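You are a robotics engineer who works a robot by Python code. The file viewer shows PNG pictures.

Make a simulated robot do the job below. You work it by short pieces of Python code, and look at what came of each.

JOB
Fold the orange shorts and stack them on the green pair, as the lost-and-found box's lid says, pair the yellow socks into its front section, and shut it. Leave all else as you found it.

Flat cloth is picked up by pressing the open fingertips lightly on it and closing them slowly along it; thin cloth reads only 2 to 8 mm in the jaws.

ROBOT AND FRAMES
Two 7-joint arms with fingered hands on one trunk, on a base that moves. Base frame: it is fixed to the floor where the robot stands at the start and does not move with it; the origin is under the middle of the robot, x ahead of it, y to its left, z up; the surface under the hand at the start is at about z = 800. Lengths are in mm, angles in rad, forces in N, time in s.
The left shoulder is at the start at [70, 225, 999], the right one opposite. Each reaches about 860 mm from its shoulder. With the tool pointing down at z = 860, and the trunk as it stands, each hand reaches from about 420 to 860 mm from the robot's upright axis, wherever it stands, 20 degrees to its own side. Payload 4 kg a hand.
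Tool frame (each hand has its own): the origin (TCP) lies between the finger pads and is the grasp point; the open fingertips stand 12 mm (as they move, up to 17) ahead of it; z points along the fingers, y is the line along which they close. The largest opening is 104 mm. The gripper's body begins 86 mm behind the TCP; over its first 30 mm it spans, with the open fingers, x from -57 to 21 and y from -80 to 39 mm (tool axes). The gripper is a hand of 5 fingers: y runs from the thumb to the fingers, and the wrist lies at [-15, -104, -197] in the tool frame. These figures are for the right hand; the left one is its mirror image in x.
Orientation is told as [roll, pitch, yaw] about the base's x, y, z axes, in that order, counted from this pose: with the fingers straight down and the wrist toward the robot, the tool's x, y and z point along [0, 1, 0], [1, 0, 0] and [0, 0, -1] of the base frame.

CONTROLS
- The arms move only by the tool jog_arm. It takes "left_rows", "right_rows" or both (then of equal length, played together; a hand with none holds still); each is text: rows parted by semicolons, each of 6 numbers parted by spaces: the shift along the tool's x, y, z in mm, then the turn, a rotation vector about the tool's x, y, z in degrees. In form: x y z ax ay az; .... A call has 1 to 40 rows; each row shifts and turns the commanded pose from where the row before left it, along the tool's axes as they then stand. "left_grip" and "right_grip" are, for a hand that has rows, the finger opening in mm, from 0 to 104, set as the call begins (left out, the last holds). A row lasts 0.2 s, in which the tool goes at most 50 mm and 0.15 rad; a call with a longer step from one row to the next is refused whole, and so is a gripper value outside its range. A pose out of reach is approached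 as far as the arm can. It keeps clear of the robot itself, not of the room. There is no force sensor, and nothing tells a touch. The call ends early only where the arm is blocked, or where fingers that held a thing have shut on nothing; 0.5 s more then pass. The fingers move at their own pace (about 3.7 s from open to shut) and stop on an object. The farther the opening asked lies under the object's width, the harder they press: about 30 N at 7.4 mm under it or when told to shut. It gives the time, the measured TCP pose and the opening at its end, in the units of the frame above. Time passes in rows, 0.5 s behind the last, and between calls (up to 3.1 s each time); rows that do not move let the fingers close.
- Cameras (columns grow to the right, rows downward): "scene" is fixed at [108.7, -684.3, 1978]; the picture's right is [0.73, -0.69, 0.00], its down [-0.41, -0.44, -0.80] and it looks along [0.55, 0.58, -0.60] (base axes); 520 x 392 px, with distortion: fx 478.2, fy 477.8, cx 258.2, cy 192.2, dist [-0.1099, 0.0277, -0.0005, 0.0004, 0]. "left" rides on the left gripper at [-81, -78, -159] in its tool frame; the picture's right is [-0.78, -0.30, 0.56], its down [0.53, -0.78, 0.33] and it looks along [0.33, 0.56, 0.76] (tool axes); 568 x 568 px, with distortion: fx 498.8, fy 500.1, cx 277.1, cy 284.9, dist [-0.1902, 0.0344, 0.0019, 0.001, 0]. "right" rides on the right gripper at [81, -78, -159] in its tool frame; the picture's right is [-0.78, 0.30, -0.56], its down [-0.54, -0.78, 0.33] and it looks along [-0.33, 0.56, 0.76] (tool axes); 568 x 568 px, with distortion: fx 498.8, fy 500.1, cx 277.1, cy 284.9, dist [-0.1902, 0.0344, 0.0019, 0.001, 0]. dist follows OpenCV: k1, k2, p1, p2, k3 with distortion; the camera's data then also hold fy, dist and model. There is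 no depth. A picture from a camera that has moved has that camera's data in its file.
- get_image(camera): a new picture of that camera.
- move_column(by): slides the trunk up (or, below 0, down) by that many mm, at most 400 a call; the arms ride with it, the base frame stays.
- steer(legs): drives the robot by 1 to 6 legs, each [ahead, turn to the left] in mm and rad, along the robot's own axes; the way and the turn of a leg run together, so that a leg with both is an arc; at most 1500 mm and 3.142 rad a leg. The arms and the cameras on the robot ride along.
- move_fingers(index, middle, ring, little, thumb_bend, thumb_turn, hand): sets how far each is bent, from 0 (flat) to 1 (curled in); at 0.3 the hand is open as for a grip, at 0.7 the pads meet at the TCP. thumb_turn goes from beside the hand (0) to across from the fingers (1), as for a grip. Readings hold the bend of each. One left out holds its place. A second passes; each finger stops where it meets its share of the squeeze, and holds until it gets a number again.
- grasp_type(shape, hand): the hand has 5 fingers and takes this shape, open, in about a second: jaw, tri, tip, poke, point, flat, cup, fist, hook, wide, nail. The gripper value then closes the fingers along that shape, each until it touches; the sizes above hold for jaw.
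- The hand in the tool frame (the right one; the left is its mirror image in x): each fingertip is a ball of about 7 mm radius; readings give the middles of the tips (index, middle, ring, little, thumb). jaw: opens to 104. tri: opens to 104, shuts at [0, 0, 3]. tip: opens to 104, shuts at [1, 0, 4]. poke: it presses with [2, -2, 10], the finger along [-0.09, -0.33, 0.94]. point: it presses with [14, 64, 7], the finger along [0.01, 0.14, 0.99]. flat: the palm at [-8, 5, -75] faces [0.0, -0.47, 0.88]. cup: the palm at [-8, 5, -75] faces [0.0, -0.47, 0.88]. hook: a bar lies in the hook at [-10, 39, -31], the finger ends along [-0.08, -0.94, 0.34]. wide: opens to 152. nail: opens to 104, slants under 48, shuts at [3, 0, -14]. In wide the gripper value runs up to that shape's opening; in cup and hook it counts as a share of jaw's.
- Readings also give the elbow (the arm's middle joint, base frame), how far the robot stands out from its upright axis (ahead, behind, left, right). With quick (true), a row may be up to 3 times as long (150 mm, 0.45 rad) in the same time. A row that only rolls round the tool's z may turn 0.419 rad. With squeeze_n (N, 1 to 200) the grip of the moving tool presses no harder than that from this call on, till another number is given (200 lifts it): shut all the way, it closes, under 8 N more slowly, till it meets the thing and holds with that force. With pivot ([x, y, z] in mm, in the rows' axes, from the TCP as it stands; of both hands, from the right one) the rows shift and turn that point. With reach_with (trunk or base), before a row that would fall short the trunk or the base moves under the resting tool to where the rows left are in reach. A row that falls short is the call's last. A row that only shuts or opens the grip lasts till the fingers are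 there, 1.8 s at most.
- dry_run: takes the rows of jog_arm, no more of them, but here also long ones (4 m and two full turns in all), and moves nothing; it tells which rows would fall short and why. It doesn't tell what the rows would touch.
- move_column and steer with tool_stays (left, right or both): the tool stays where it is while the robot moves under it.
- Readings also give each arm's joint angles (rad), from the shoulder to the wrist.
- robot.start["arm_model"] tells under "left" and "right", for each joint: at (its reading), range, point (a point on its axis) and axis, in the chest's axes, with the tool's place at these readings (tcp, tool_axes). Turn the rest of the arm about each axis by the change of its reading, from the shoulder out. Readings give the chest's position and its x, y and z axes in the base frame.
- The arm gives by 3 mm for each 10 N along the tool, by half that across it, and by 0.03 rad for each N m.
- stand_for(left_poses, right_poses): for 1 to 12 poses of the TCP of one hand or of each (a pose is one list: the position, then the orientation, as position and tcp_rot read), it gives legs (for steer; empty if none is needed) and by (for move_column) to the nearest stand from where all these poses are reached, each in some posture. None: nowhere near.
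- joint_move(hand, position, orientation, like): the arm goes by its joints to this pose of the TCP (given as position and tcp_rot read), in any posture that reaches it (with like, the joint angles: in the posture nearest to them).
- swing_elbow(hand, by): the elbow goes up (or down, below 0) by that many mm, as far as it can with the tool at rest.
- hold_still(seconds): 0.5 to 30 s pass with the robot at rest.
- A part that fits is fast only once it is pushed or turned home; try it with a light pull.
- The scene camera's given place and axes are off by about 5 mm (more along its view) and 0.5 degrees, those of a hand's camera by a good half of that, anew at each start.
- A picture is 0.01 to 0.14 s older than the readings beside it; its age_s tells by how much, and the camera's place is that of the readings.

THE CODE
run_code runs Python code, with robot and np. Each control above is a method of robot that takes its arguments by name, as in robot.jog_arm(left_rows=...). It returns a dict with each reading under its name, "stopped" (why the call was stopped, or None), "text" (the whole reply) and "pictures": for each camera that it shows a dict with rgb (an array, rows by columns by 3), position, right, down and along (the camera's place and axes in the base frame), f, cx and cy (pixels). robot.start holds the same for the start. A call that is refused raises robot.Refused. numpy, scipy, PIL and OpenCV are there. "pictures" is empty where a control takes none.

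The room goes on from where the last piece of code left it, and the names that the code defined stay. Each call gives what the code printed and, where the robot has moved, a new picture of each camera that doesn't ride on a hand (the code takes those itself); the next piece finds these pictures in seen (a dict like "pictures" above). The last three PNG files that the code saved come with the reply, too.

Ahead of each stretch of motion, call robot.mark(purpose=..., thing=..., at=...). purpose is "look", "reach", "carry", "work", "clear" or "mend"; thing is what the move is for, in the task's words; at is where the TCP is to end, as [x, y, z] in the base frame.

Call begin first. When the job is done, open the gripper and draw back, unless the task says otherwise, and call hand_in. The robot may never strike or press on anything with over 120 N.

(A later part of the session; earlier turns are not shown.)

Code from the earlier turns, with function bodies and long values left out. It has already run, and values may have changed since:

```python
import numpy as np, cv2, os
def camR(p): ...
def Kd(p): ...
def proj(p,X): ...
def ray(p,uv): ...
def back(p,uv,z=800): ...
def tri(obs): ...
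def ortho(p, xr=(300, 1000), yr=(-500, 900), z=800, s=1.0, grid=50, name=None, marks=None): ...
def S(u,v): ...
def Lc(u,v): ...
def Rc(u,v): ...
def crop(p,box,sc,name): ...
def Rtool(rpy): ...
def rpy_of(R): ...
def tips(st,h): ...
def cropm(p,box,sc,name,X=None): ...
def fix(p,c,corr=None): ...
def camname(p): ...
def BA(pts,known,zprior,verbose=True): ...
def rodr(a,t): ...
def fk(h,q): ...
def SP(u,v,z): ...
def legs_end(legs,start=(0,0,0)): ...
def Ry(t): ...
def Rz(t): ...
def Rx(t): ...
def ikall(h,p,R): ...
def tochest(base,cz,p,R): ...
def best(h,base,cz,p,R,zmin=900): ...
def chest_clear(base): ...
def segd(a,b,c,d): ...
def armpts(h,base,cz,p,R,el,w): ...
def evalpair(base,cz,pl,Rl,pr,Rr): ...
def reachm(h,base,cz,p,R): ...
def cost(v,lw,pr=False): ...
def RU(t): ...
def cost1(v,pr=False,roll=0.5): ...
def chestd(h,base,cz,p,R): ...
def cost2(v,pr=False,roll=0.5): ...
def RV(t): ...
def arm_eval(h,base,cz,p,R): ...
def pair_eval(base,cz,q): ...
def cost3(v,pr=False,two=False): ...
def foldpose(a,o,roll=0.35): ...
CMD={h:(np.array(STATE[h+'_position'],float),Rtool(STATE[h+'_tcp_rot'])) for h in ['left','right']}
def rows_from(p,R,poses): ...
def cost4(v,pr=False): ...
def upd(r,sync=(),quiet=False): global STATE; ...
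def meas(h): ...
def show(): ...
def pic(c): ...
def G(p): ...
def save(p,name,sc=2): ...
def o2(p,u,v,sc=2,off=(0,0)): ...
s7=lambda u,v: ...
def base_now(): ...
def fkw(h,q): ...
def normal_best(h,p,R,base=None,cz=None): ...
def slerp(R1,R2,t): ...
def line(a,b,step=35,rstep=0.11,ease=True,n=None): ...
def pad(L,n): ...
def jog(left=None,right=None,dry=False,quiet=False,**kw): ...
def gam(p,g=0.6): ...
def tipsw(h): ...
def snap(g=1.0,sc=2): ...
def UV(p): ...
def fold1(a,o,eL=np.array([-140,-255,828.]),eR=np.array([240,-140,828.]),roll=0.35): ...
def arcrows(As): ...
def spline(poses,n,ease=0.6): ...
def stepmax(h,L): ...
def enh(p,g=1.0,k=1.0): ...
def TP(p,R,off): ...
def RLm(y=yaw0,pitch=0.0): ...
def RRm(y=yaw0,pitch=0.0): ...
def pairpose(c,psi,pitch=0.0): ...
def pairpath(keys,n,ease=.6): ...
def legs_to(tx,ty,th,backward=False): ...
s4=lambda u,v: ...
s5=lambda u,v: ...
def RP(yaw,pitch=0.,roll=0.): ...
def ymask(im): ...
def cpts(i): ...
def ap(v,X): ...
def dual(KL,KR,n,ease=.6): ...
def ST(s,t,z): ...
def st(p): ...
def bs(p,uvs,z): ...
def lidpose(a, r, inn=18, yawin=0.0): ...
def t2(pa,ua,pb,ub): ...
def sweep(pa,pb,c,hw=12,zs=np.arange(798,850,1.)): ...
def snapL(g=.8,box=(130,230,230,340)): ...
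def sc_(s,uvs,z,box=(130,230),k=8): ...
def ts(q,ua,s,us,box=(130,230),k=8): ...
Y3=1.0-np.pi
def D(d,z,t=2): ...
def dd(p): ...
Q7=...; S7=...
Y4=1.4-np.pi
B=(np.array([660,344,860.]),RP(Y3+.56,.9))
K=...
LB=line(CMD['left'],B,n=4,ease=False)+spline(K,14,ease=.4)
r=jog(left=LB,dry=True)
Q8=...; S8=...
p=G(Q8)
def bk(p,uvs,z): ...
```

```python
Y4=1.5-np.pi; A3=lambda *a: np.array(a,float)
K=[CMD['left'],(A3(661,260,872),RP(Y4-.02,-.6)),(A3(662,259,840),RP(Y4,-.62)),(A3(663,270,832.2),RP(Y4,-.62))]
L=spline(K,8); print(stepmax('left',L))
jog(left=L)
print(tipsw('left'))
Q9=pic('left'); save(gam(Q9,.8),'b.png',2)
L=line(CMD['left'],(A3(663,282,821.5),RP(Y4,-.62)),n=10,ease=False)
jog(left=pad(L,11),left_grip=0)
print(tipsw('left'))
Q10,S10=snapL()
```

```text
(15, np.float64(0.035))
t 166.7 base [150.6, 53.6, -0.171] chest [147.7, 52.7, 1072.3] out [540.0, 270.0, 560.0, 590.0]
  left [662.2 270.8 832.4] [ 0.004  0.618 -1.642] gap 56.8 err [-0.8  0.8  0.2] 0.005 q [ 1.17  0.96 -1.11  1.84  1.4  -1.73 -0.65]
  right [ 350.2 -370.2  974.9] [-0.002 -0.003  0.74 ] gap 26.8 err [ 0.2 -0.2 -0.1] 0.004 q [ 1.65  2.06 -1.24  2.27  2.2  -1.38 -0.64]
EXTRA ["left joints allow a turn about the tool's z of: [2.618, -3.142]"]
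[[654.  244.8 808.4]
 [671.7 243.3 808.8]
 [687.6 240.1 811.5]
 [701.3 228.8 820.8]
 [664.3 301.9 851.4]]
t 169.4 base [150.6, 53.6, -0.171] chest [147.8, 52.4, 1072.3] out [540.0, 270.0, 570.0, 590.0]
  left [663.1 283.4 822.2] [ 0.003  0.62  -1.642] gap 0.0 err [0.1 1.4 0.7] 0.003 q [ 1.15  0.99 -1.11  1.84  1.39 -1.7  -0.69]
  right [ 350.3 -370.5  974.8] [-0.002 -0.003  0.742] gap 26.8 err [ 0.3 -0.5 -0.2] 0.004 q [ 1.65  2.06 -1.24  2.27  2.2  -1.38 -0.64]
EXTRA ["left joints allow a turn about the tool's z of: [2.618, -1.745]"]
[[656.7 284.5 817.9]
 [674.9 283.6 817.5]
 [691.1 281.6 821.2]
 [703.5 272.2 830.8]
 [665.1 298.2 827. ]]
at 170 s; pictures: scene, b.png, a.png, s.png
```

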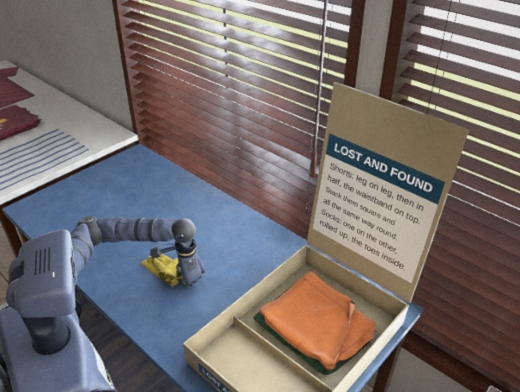

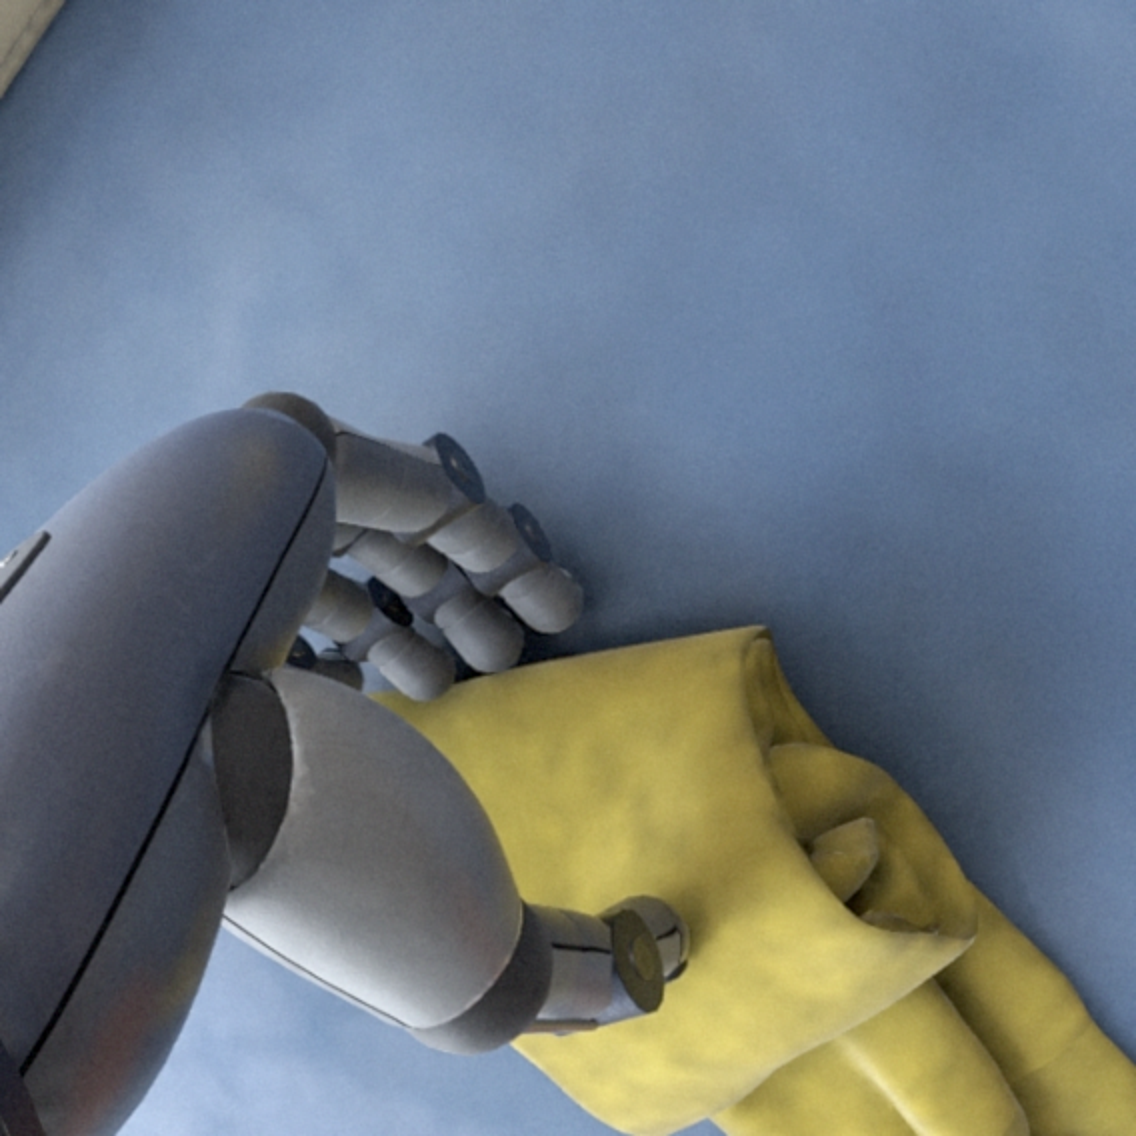

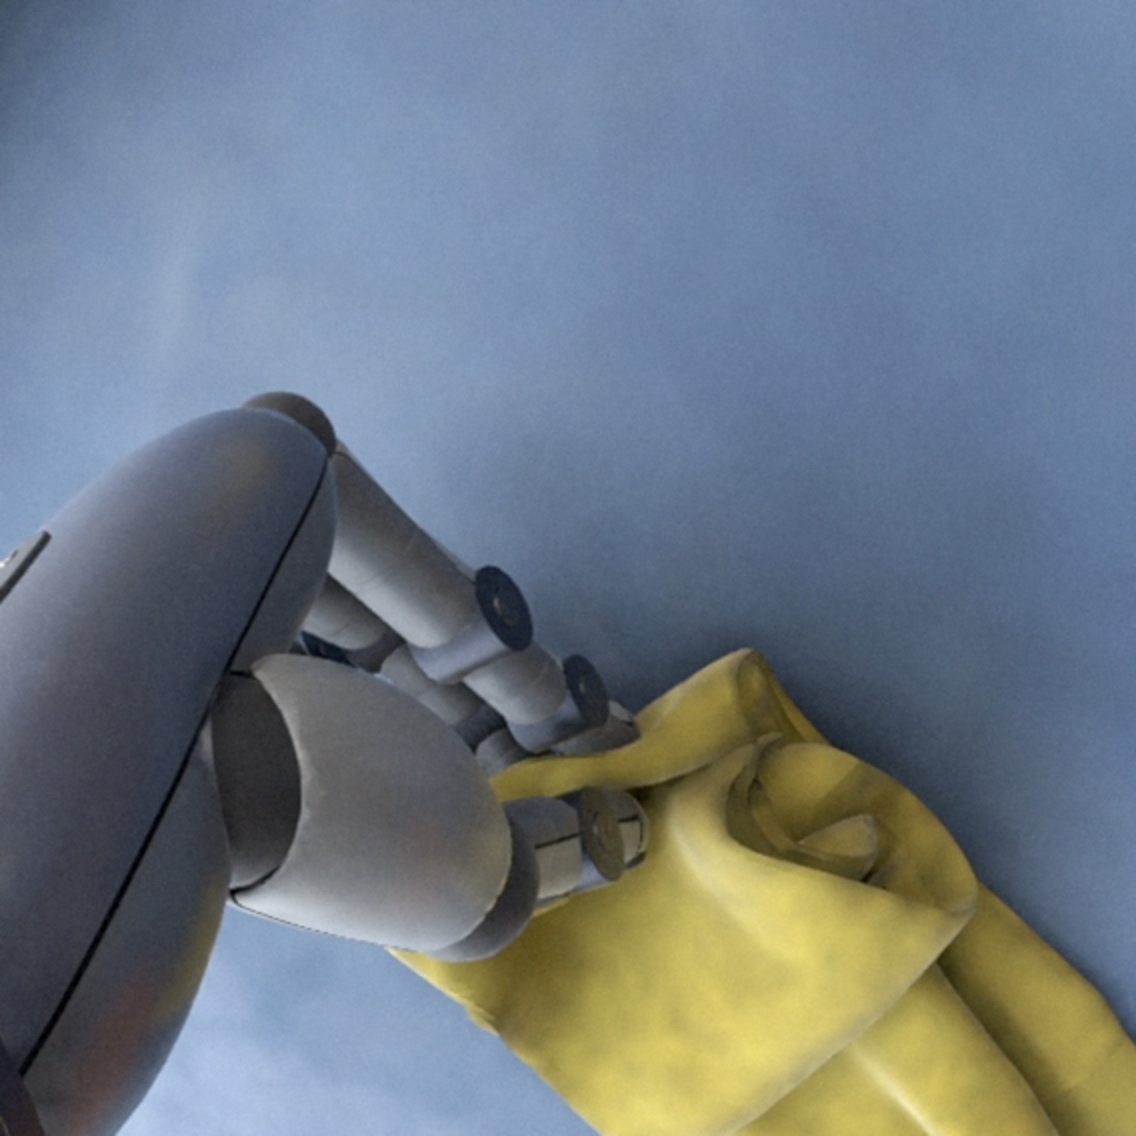

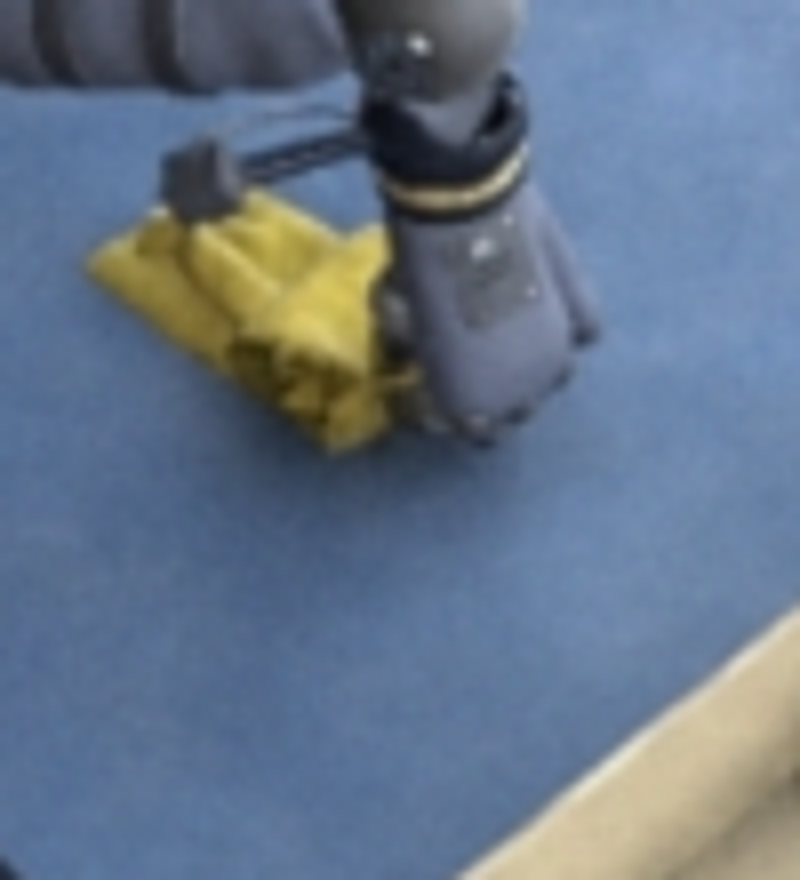

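```python
robot.mark(purpose='work',thing='yellow socks: roll onto the cuffs',at=[658,446,850])
K=[CMD['left'],(A3(663,295,846),RP(Y4,-.38)),(A3(662,322,867),RP(Y4+.01,-.08)),(A3(661,368,879),RP(Y4+.04,.35)),(A3(659,414,875),RP(Y4+.07,.72)),(A3(658,446,851),RP(Y4+.09,.92))]
L=spline(K,17,ease=.4); print(stepmax('left',L))
r=jog(left=L,dry=True)
if 'every row' in r['text']:
    jog(left=L); Q11,S11=snapL(box=(115,215,215,325))
```

```text
(15, np.float64(0.109))
every row is in reach
t 174.0 base [150.6, 53.6, -0.171] chest [147.7, 52.6, 1072.4] out [490.0, 270.0, 740.0, 590.0]
  left [657.8 447.7 851.2] [ 0.002 -0.918 -1.555] gap 0.0 err [-0.2  1.7  0.2] 0.003 q [ 0.61  1.19 -0.7   0.77  2.86 -1.91 -1.85]
  right [ 350.3 -370.4  974.9] [-0.002 -0.003  0.74 ] gap 26.8 err [ 0.3 -0.4 -0.1] 0.004 q [ 1.65  2.06 -1.24  2.27  2.2  -1.38 -0.64]
EXTRA ["left joints allow a turn about the tool's z of: [0.0, -4.363]"]
at 175 s; pictures: scene, a.png, s.png
```

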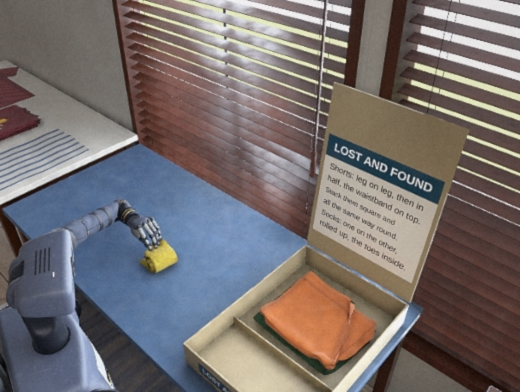

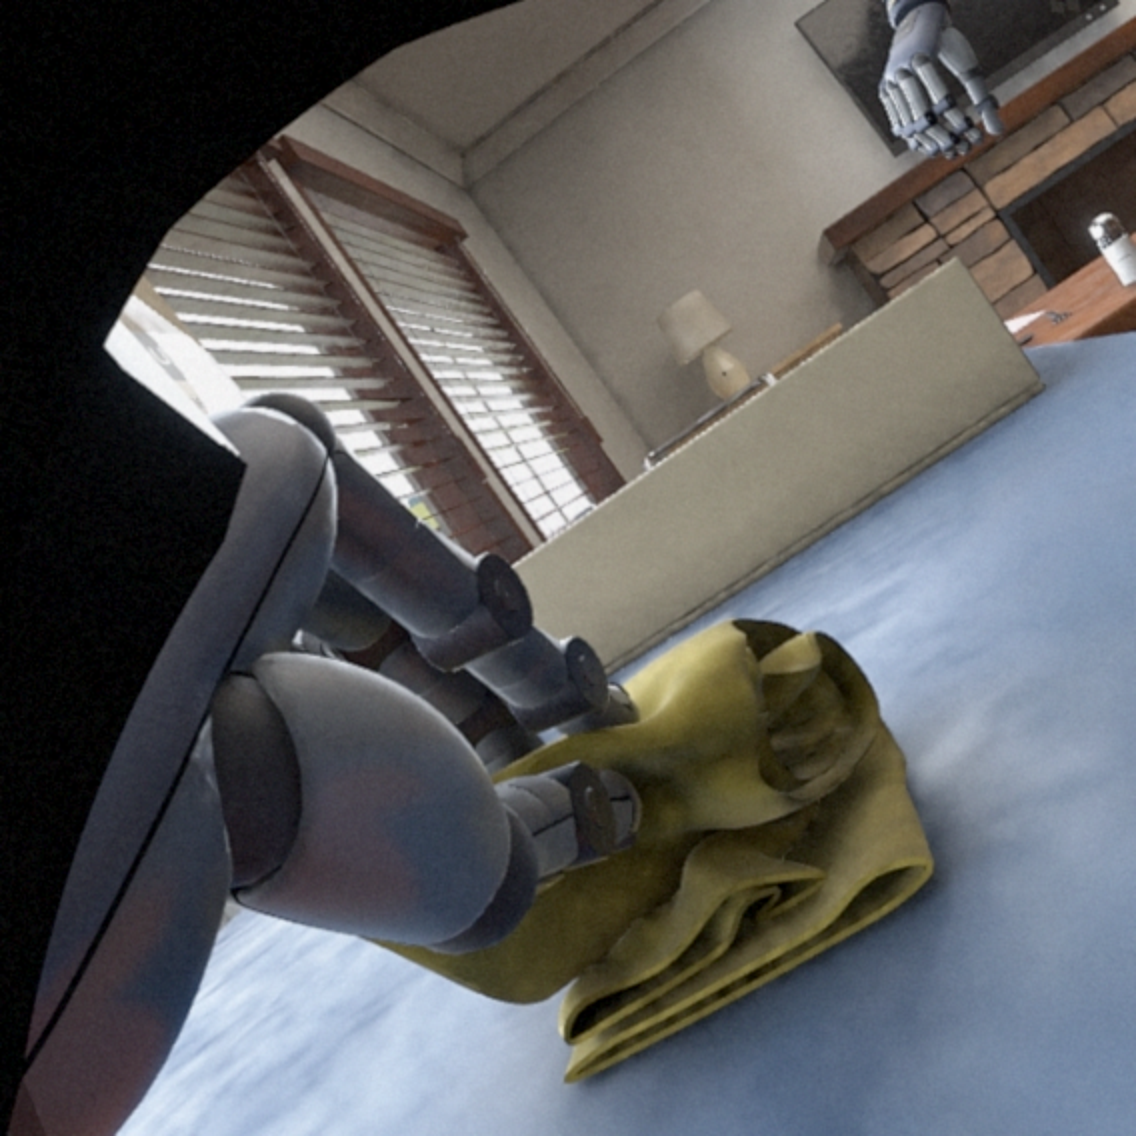

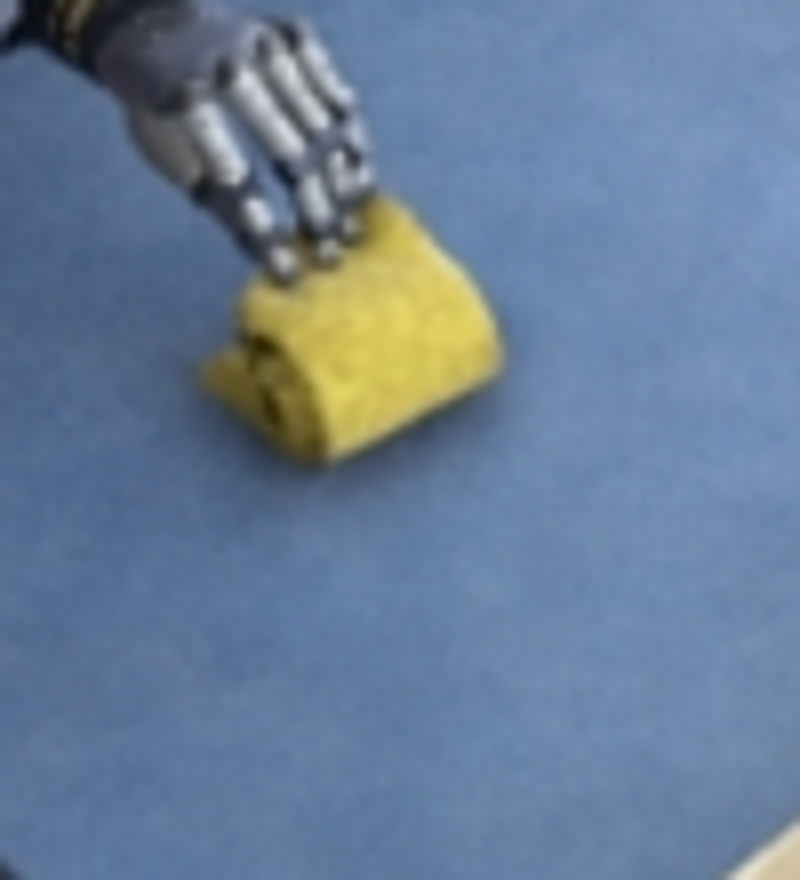

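```python
bx=(115,215)
print('cuff corner',ts(Q11,(930,865),S11,(198,377),box=bx))
print('top front',ts(Q11,(735,622),S11,(248,335),box=bx))
print('back',[a for a,b in sc_(S11,[(322,463),(503,365)],818,box=bx)])
p=G(Q11)
print('cuff',bk(p,[(930,868),(568,1080)],802))
def bx_(p,uvs,x):
    v=ray(p,np.array(uvs)/2-.25); t=(x-p['position'][0])/v[:,0]; return (p['position']+v*t[:,None]).round().tolist()
for x in (615,625): print(x,bx_(p,[(735,622),(780,622),(818,633),(865,680),(878,720),(850,775),(800,800),(765,770),(900,760)],x))
print(tipsw('left'))
```

```text
cuff corner (array([608.1, 459.2, 804.5]), array([312.1, 193.3, 804.5]), [0.4, 0.4])
top front (array([619.8, 422.3, 851.4]), array([295.8, 158.2, 851.4]), [2.5, 2.5])
back [[614.0, 367.0, 818.0], [704.0, 363.0, 818.0]]
cuff [[610.0, 455.0, 802.0], [687.0, 471.0, 802.0]]
615 [[615.0, 451.0, 858.0], [615.0, 419.0, 847.0], [615.0, 389.0, 834.0], [615.0, 371.0, 813.0], [615.0, 387.0, 808.0], [615.0, 444.0, 820.0], [615.0, 480.0, 834.0], [615.0, 486.0, 843.0], [615.0, 392.0, 798.0]]
625 [[625.0, 410.0, 851.0], [625.0, 370.0, 837.0], [625.0, 334.0, 821.0], [625.0, 311.0, 795.0], [625.0, 331.0, 789.0], [625.0, 401.0, 804.0], [625.0, 446.0, 822.0], [625.0, 454.0, 833.0], [625.0, 337.0, 777.0]]
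[[650.6 441.2 852.3]
 [670.2 441.7 851. ]
 [684.4 447.6 850.2]
 [698.7 456.7 859.7]
 [657.4 452.2 840.8]]
at 175 s; pictures: none, as the robot has not moved
```

```python
robot.mark(purpose='reach',thing='rolled yellow socks',at=[656,440,840])
Y5=Y4+.07
def thumbpose(y,z,pt,gap,x=656,yaw=None):
    R=RP(Y5 if yaw is None else yaw,pt); return TP((x,y,z),R,np.array([0,-(gap/2+7.5),2.5]))
K=[CMD['left'],thumbpose(470,837,.88,20,657),thumbpose(484,836,.78,48),thumbpose(485,829,.66,82)]
L=line(K[0],K[1],n=4,ease=False)+line(K[1],K[2],n=5,ease=False)+line(K[2],K[3],n=6,ease=False)
print([k[0].round() for k in K],stepmax('left',L))
r=jog(left=L,dry=True)
if 'every row' in r['text']:
    jog(left=L,left_grip=84); Q12,S12=snapL(box=bx+(215,325)); print(tipsw('left'))
```

```text
[array([658., 446., 851.]), array([657., 461., 852.]), array([656., 463., 860.]), array([656., 448., 861.])] (4, np.float64(0.02))
every row is in reach
t 178.7 base [150.6, 53.6, -0.171] chest [147.9, 52.6, 1072.8] out [490.0, 270.0, 730.0, 590.0]
  left [655.9 450.  860.4] [ 0.    -0.66  -1.574] gap 83.4 err [-0.1  1.8 -0.3] 0.002 q [ 0.53  1.27 -0.51  0.98  2.61 -1.78 -1.74]
  right [ 350.4 -370.3  974.8] [-0.002 -0.003  0.742] gap 26.8 err [ 0.4 -0.3 -0.2] 0.004 q [ 1.65  2.06 -1.24  2.27  2.2  -1.38 -0.64]
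EXTRA ["left joints allow a turn about the tool's z of: [0.349, -0.349]"]
[[649.9 408.6 887.1]
 [666.1 408.2 887.2]
 [682.  411.4 890.5]
 [697.8 421.  901.8]
 [655.5 486.5 827.7]]
at 179 s; pictures: scene, a.png, s.png
```

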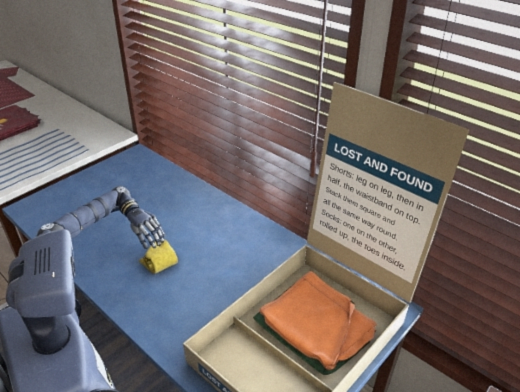

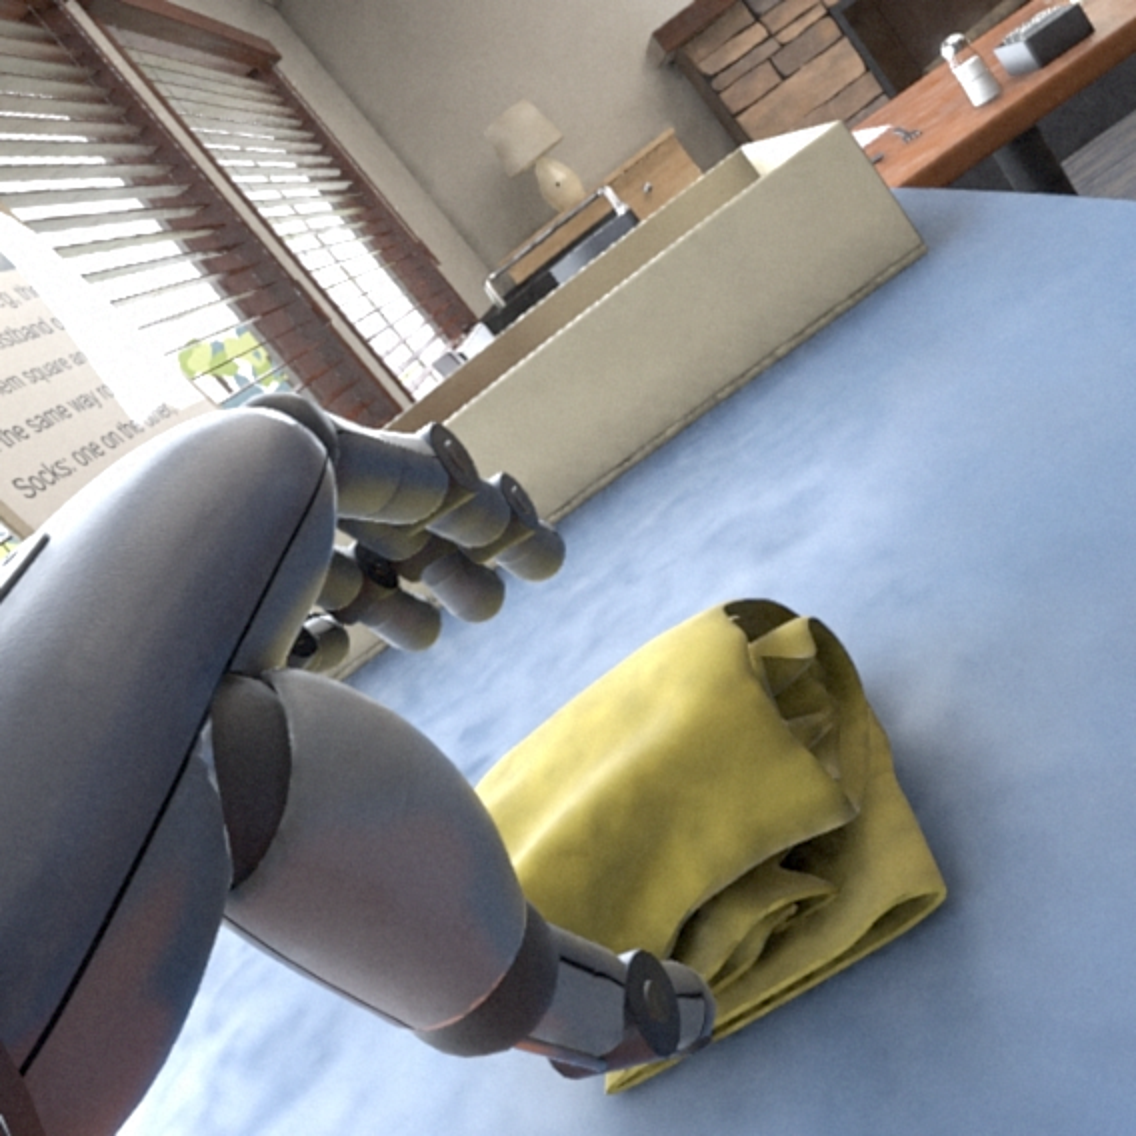

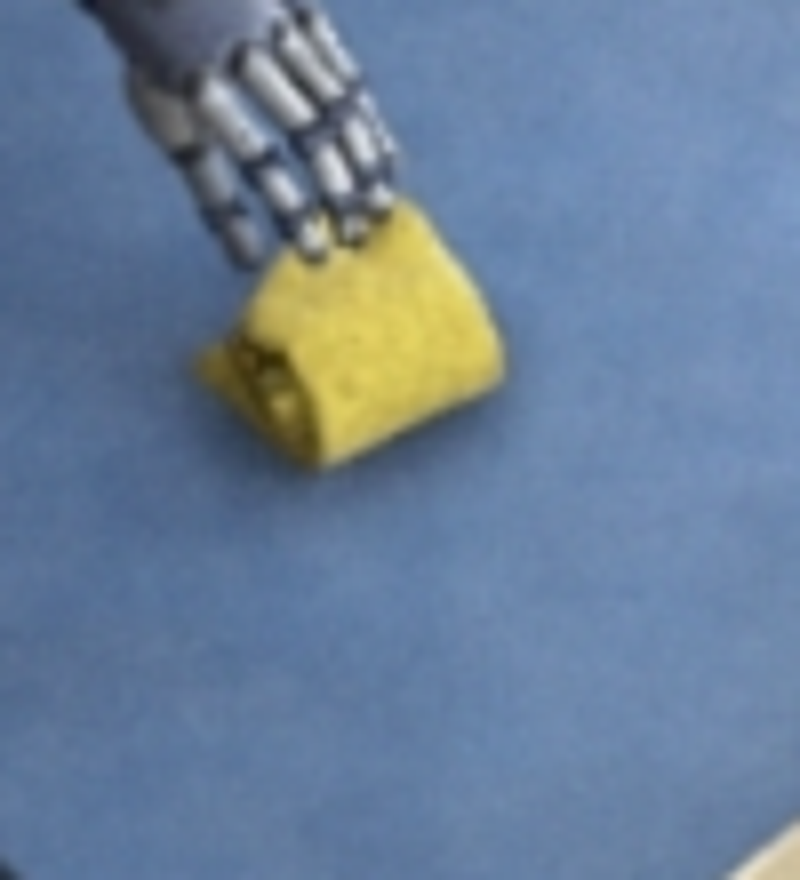

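```python
G0=thumbpose(474,808.8,.58,84,655)
L=spline([CMD['left'],thumbpose(479,813,.6,84,655),G0],4)
jog(left=L); print(tipsw('left'))
G1=thumbpose(452,809.5,.58,50,655); G2=thumbpose(435,819,.58,14,655)
print(G0[0],G1[0],G2[0])
L=line(G0,G1,n=5,ease=False)+line(G1,G2,n=6,ease=False)
jog(left=pad(L,12),left_grip=13); print(tipsw('left'))
Q13,S13=snapL(box=bx+(215,325))
```

```text
t 180.0 base [150.6, 53.6, -0.171] chest [147.5, 52.5, 1072.8] out [490.0, 270.0, 710.0, 590.0]
  left [654.4 435.4 839.1] [ 0.003 -0.581 -1.576] gap 83.4 err [-0.6  1.4  1.1] 0.004 q [ 0.48  1.3  -0.52  1.08  2.57 -1.68 -1.76]
  right [ 350.1 -370.4  974.8] [-0.002 -0.003  0.742] gap 26.8 err [ 0.1 -0.4 -0.2] 0.004 q [ 1.65  2.06 -1.24  2.27  2.2  -1.38 -0.64]
EXTRA ["left joints allow a turn about the tool's z of: [0.524, -0.349]"]
[[648.3 392.  862.4]
 [664.5 391.7 862.6]
 [680.4 394.5 866.2]
 [696.2 403.2 878.2]
 [654.1 474.4 809.4]]
[654.96811919 433.96517136 838.0183415 ] [654.97944284 426.1850319  829.40193457] [654.9914326  424.24135483 829.03750371]
t 182.9 base [150.6, 53.6, -0.171] chest [147.6, 52.5, 1072.8] out [490.0, 270.0, 700.0, 590.0]
  left [654.2 426.1 830.2] [ 0.003 -0.581 -1.576] gap 6.6 err [-0.8  1.9  1.2] 0.004 q [ 0.45  1.29 -0.52  1.11  2.57 -1.65 -1.77]
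  right [ 350.2 -370.4  974.8] [-0.002 -0.003  0.742] gap 26.8 err [ 0.2 -0.4 -0.2] 0.004 q [ 1.65  2.06 -1.24  2.27  2.2  -1.38 -0.64]
EXTRA ["left joints allow a turn about the tool's z of: [0.524, -0.349]"]
[[648.1 416.4 830.5]
 [665.2 416.4 831.7]
 [682.  422.4 831.5]
 [697.  428.6 842.8]
 [652.5 437.7 819.2]]
at 183 s; pictures: scene, a.png, s.png
```

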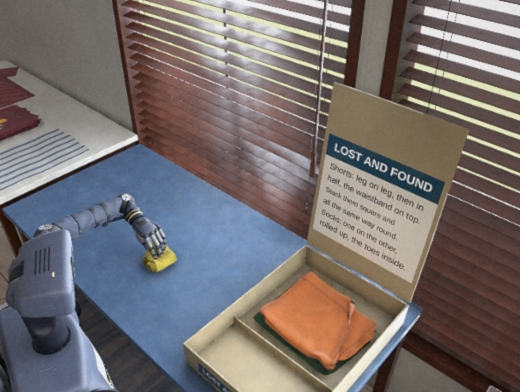

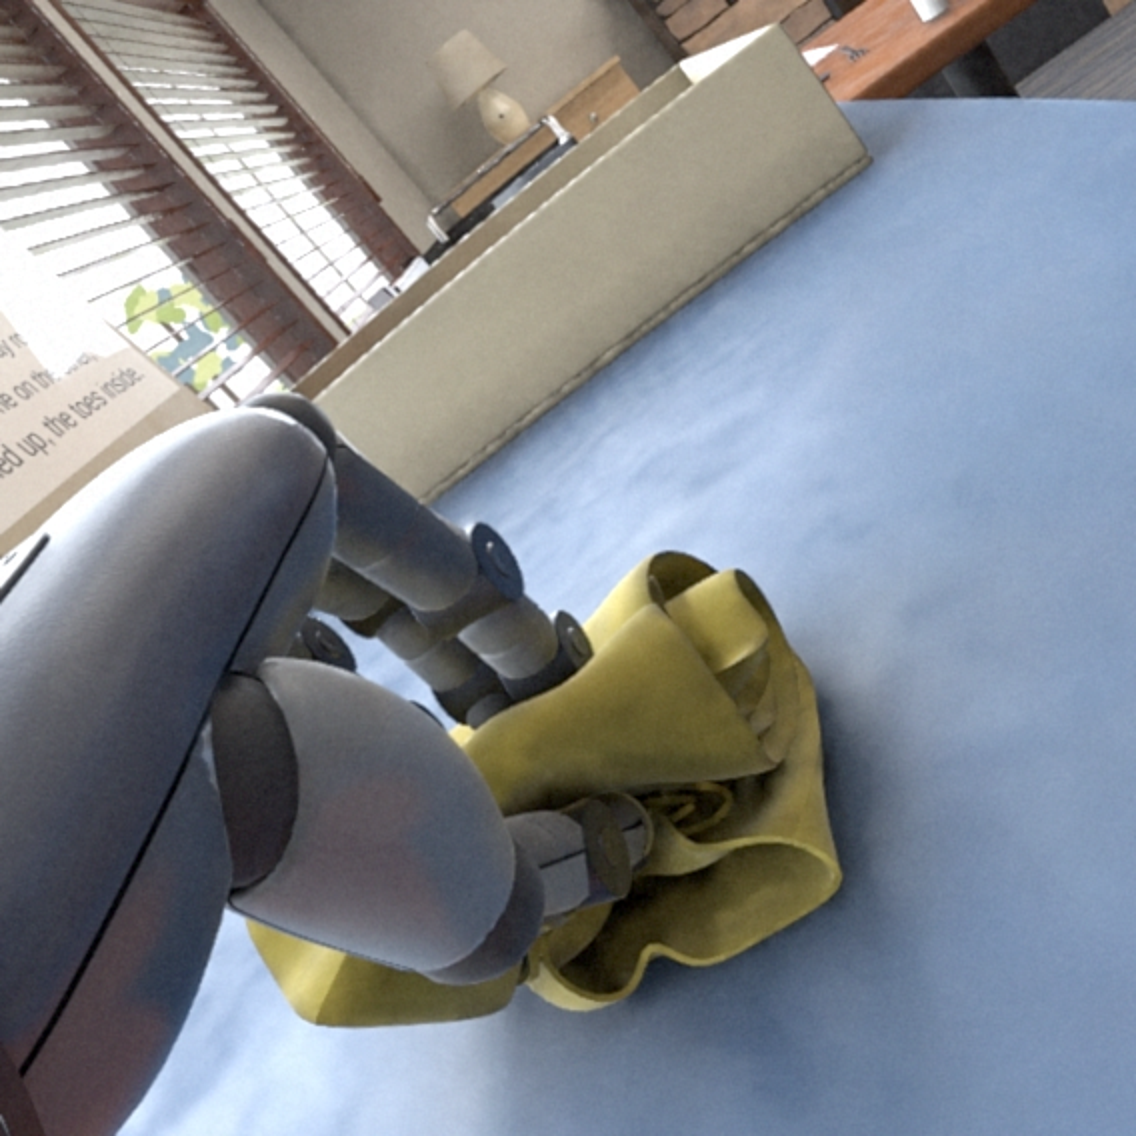

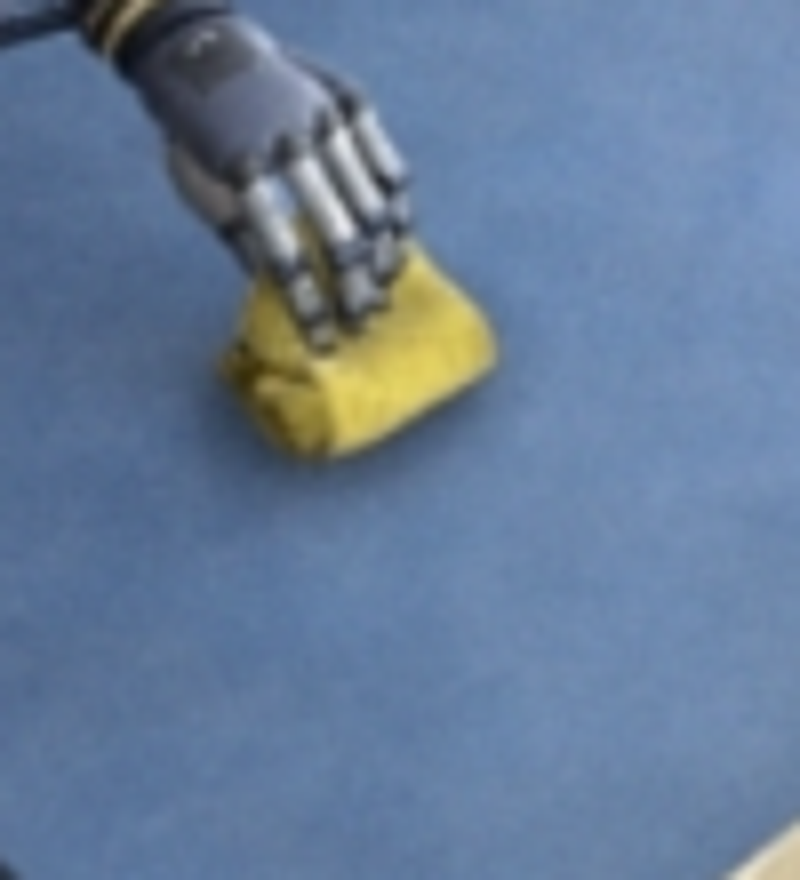

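```python
YB=-np.pi/2+np.radians(4.4)
END=(A3(596,-150,829),RP(YB,.48))
robot.mark(purpose='carry',thing='rolled yellow socks into the front section',at=list(END[0]))
K=[CMD['left'],(A3(653,415,875),RP(Y5,.58)),(A3(640,330,950),RP(Y5+.01,.56)),(A3(612,100,985),RP(YB-.02,.52)),(A3(598,-70,965),RP(YB,.5)),(A3(596,-128,895),RP(YB,.49)),END]
LC=spline(K,32,ease=.6); print(stepmax('left',LC))
r=jog(left=LC,dry=True)
for i,(p_,R_) in enumerate(LC): print(i,p_.round(),end='; ')
if 'every row' in r['text']:
    jog(left=[CMD['left']]*2+LC[:11],left_grip=0); Q14,S14=snapL(box=(120,200,240,320))
```

```text
(31, np.float64(0.008))
every row is in reach
0 [655. 423. 840.]; 1 [654. 421. 853.]; 2 [653. 417. 867.]; 3 [652. 412. 882.]; 4 [651. 402. 897.]; 5 [648. 388. 914.]; 6 [646. 369. 929.]; 7 [642. 347. 943.]; 8 [639. 326. 951.]; 9 [636. 303. 958.]; 10 [633. 278. 964.]; 11 [629. 251. 970.]; 12 [626. 222. 975.]; 13 [622. 192. 979.]; 14 [619. 162. 982.]; 15 [615. 132. 984.]; 16 [612. 102. 985.]; 17 [609.  72. 984.]; 18 [606.  41. 983.]; 19 [604.  11. 980.]; 20 [601. -18. 976.]; 21 [599. -43. 971.]; 22 [598. -66. 966.]; 23 [597. -85. 957.]; 24 [ 597. -101.  939.]; 25 [ 596. -115.  918.]; 26 [ 596. -126.  899.]; 27 [ 596. -134.  882.]; 28 [ 596. -140.  867.]; 29 [ 596. -145.  852.]; 30 [ 596. -148.  840.]; 31 [ 596. -150.  829.]; t 186.3 base [150.6, 53.6, -0.171] chest [147.7, 52.5, 1073.1] out [500.0, 270.0, 610.0, 590.0]
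  left [632.4 278.7 964.8] [ 0.    -0.548 -1.55 ] gap 0.0 err [-0.5  1.   0.7] 0.002 q [ 0.56  1.45 -0.46  1.75  2.6  -1.22 -1.28]
  right [ 350.3 -370.4  974.8] [-0.002 -0.003  0.742] gap 26.8 err [ 0.3 -0.4 -0.2] 0.004 q [ 1.65  2.06 -1.24  2.27  2.2  -1.37 -0.64]
EXTRA ["left joints allow a turn about the tool's z of: [2.094, -1.745]"]
at 187 s; pictures: scene, a.png, s.png
```

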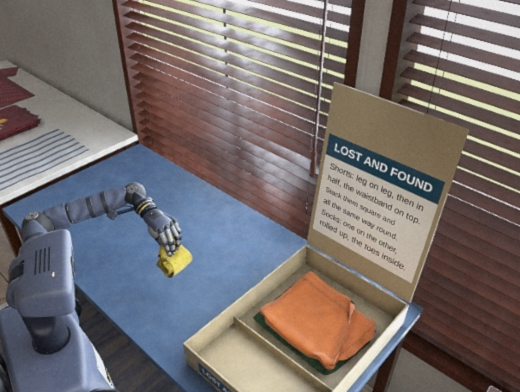

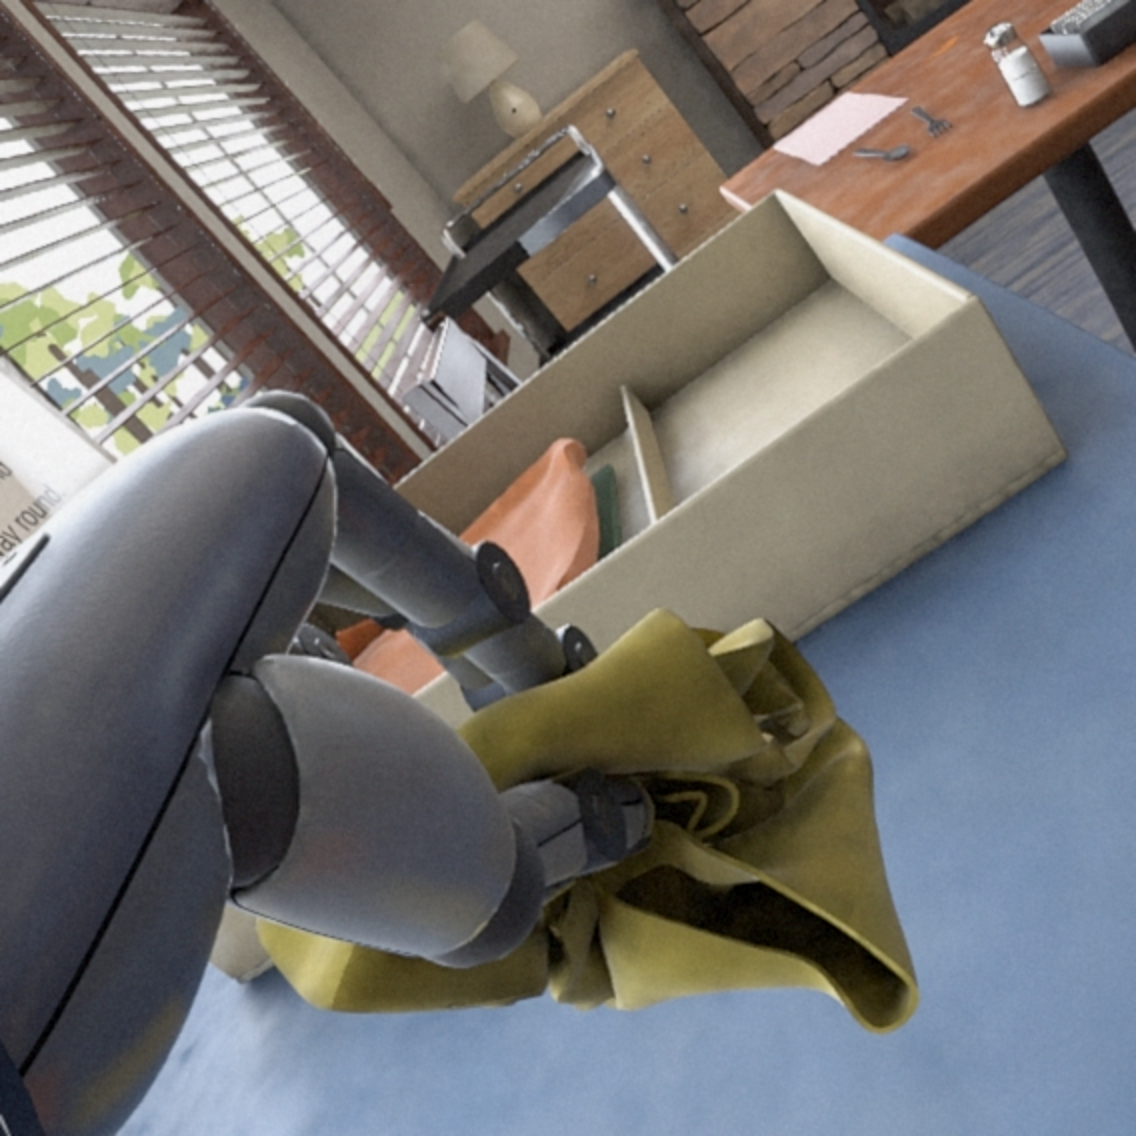

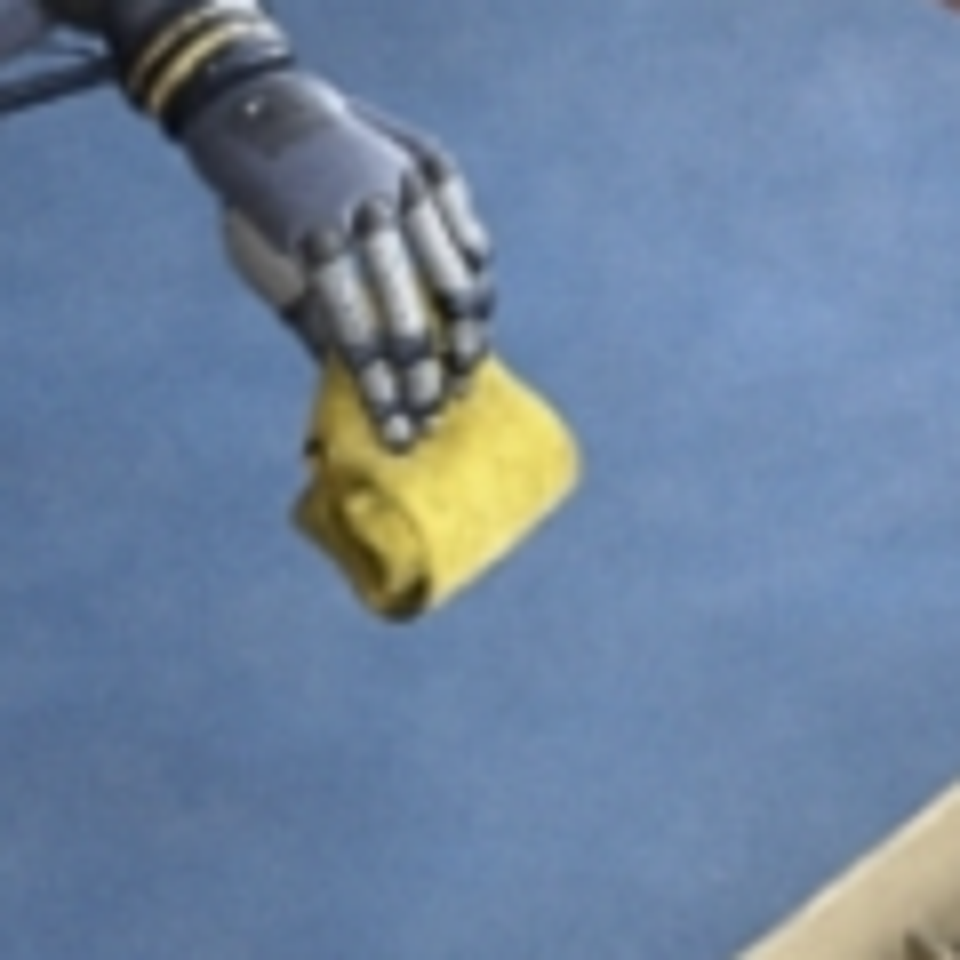

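```python
def sx_(s,uvs,x,box,k=8):
    p=G(s); v=ray(p,np.array(uvs)/k+np.array(box)-.5); t=(x-p['position'][0])/v[:,0]; return (p['position']+v*t[:,None]-meas('left')[0]).round().tolist()
print(sx_(S14,[(395,622),(428,580),(360,480),(293,515)],590,(120,200)))
END=(A3(597,-146,832),RP(YB,.55))
K=[CMD['left'],(A3(612,100,985),RP(YB-.02,.55)),(A3(599,-90,968),RP(YB,.55)),(A3(597,-160,905),RP(YB,.55)),(A3(597,-163,862),RP(YB,.55)),END]
LC=spline(K,23,ease=.6); print(stepmax('left',LC))
for i,(p_,R_) in enumerate(LC): print(i,p_.round(),end='; ')
# wrist and hand heel heights against the left wall
for p_,R_ in LC[-12:]: print((p_+R_@A3(15,-104,-197)).round(),(p_+R_@A3(0,-80,-86)).round(),(p_+R_@A3(-81,-78,-159)).round())
r=jog(left=LC,dry=True)
```

```text
[[-42.0, -50.0, -45.0], [-42.0, -81.0, 2.0], [-42.0, -41.0, 24.0], [-42.0, 18.0, -38.0]]
(32, np.float64(0.006))
0 [631. 267. 966.]; 1 [629. 252. 969.]; 2 [627. 235. 973.]; 3 [624. 215. 976.]; 4 [622. 192. 979.]; 5 [619. 168. 982.]; 6 [616. 141. 984.]; 7 [613. 114. 985.]; 8 [611.  84. 985.]; 9 [608.  54. 984.]; 10 [606.  22. 982.]; 11 [603. -10. 980.]; 12 [601. -41. 976.]; 13 [600. -69. 972.]; 14 [599. -95. 967.]; 15 [ 598. -121.  954.]; 16 [ 597. -144.  934.]; 17 [ 597. -158.  913.]; 18 [ 597. -161.  892.]; 19 [ 597. -163.  871.]; 20 [ 597. -162.  854.]; 21 [ 597. -154.  841.]; 22 [ 597. -146.  832.]; [ 605.  182. 1093.] [ 596.  103. 1011.] [ 512.  134. 1074.]
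[ 603.  151. 1090.] [ 593.   72. 1008.] [ 510.  103. 1071.]
[ 601.  123. 1085.] [ 591.   44. 1003.] [ 508.   74. 1067.]
[ 599.   98. 1080.] [590.  18. 998.] [ 507.   48. 1062.]
[ 598.   71. 1067.] [589.  -8. 985.] [ 506.   22. 1048.]
[ 598.   48. 1047.] [589. -31. 965.] [ 505.   -1. 1029.]
[ 597.   34. 1026.] [588. -45. 944.] [ 505.  -15. 1007.]
[ 597.   31. 1006.] [588. -49. 924.] [505. -19. 987.]
[597.  29. 984.] [588. -50. 902.] [505. -20. 966.]
[597.  31. 968.] [588. -49. 886.] [505. -19. 949.]
[597.  38. 955.] [588. -41. 873.] [505. -11. 936.]
[597.  46. 946.] [588. -33. 864.] [505.  -3. 927.]
every row is in reach
at 187 s; pictures: scene
```

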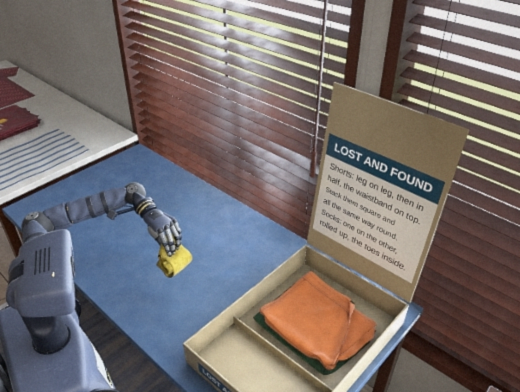

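```python
END=(A3(600,-184,832),RP(YB,.43))
robot.mark(purpose='carry',thing='rolled yellow socks into the front section',at=list(END[0]))
K=[CMD['left'],(A3(614,90,985),RP(YB-.02,.51)),(A3(602,-120,968),RP(YB,.45)),(A3(601,-196,905),RP(YB,.43)),(A3(601,-200,862),RP(YB,.43)),END]
LC=spline(K,23,ease=.6); print(stepmax('left',LC))
r=jog(left=LC,dry=True)
if 'every row' in r['text']:
    jog(left=LC); Q15,S15=snapL(box=(170,280,310,392)); Q15r=pic('right'); save(Q15r,'b.png',2)
```

```text
(34, np.float64(0.01))
every row is in reach
t 191.9 base [150.6, 53.6, -0.171] chest [147.4, 52.4, 1072.6] out [540.0, 270.0, 380.0, 590.0]
  left [ 599.2 -183.   834.9] [ 0.007 -0.44  -1.494] gap 0.0 err [-0.8  1.   2.9] 0.012 q [ 1.04  0.32 -1.25  1.73  1.14 -0.68 -0.06]
  right [ 349.9 -370.5  974.8] [-0.002 -0.003  0.74 ] gap 26.8 err [-0.1 -0.5 -0.2] 0.004 q [ 1.65  2.06 -1.24  2.27  2.2  -1.38 -0.64]
EXTRA ["left joints allow a turn about the tool's z of: [2.793, -1.745]"]
at 192 s; pictures: scene, a.png, s.png, b.png
```

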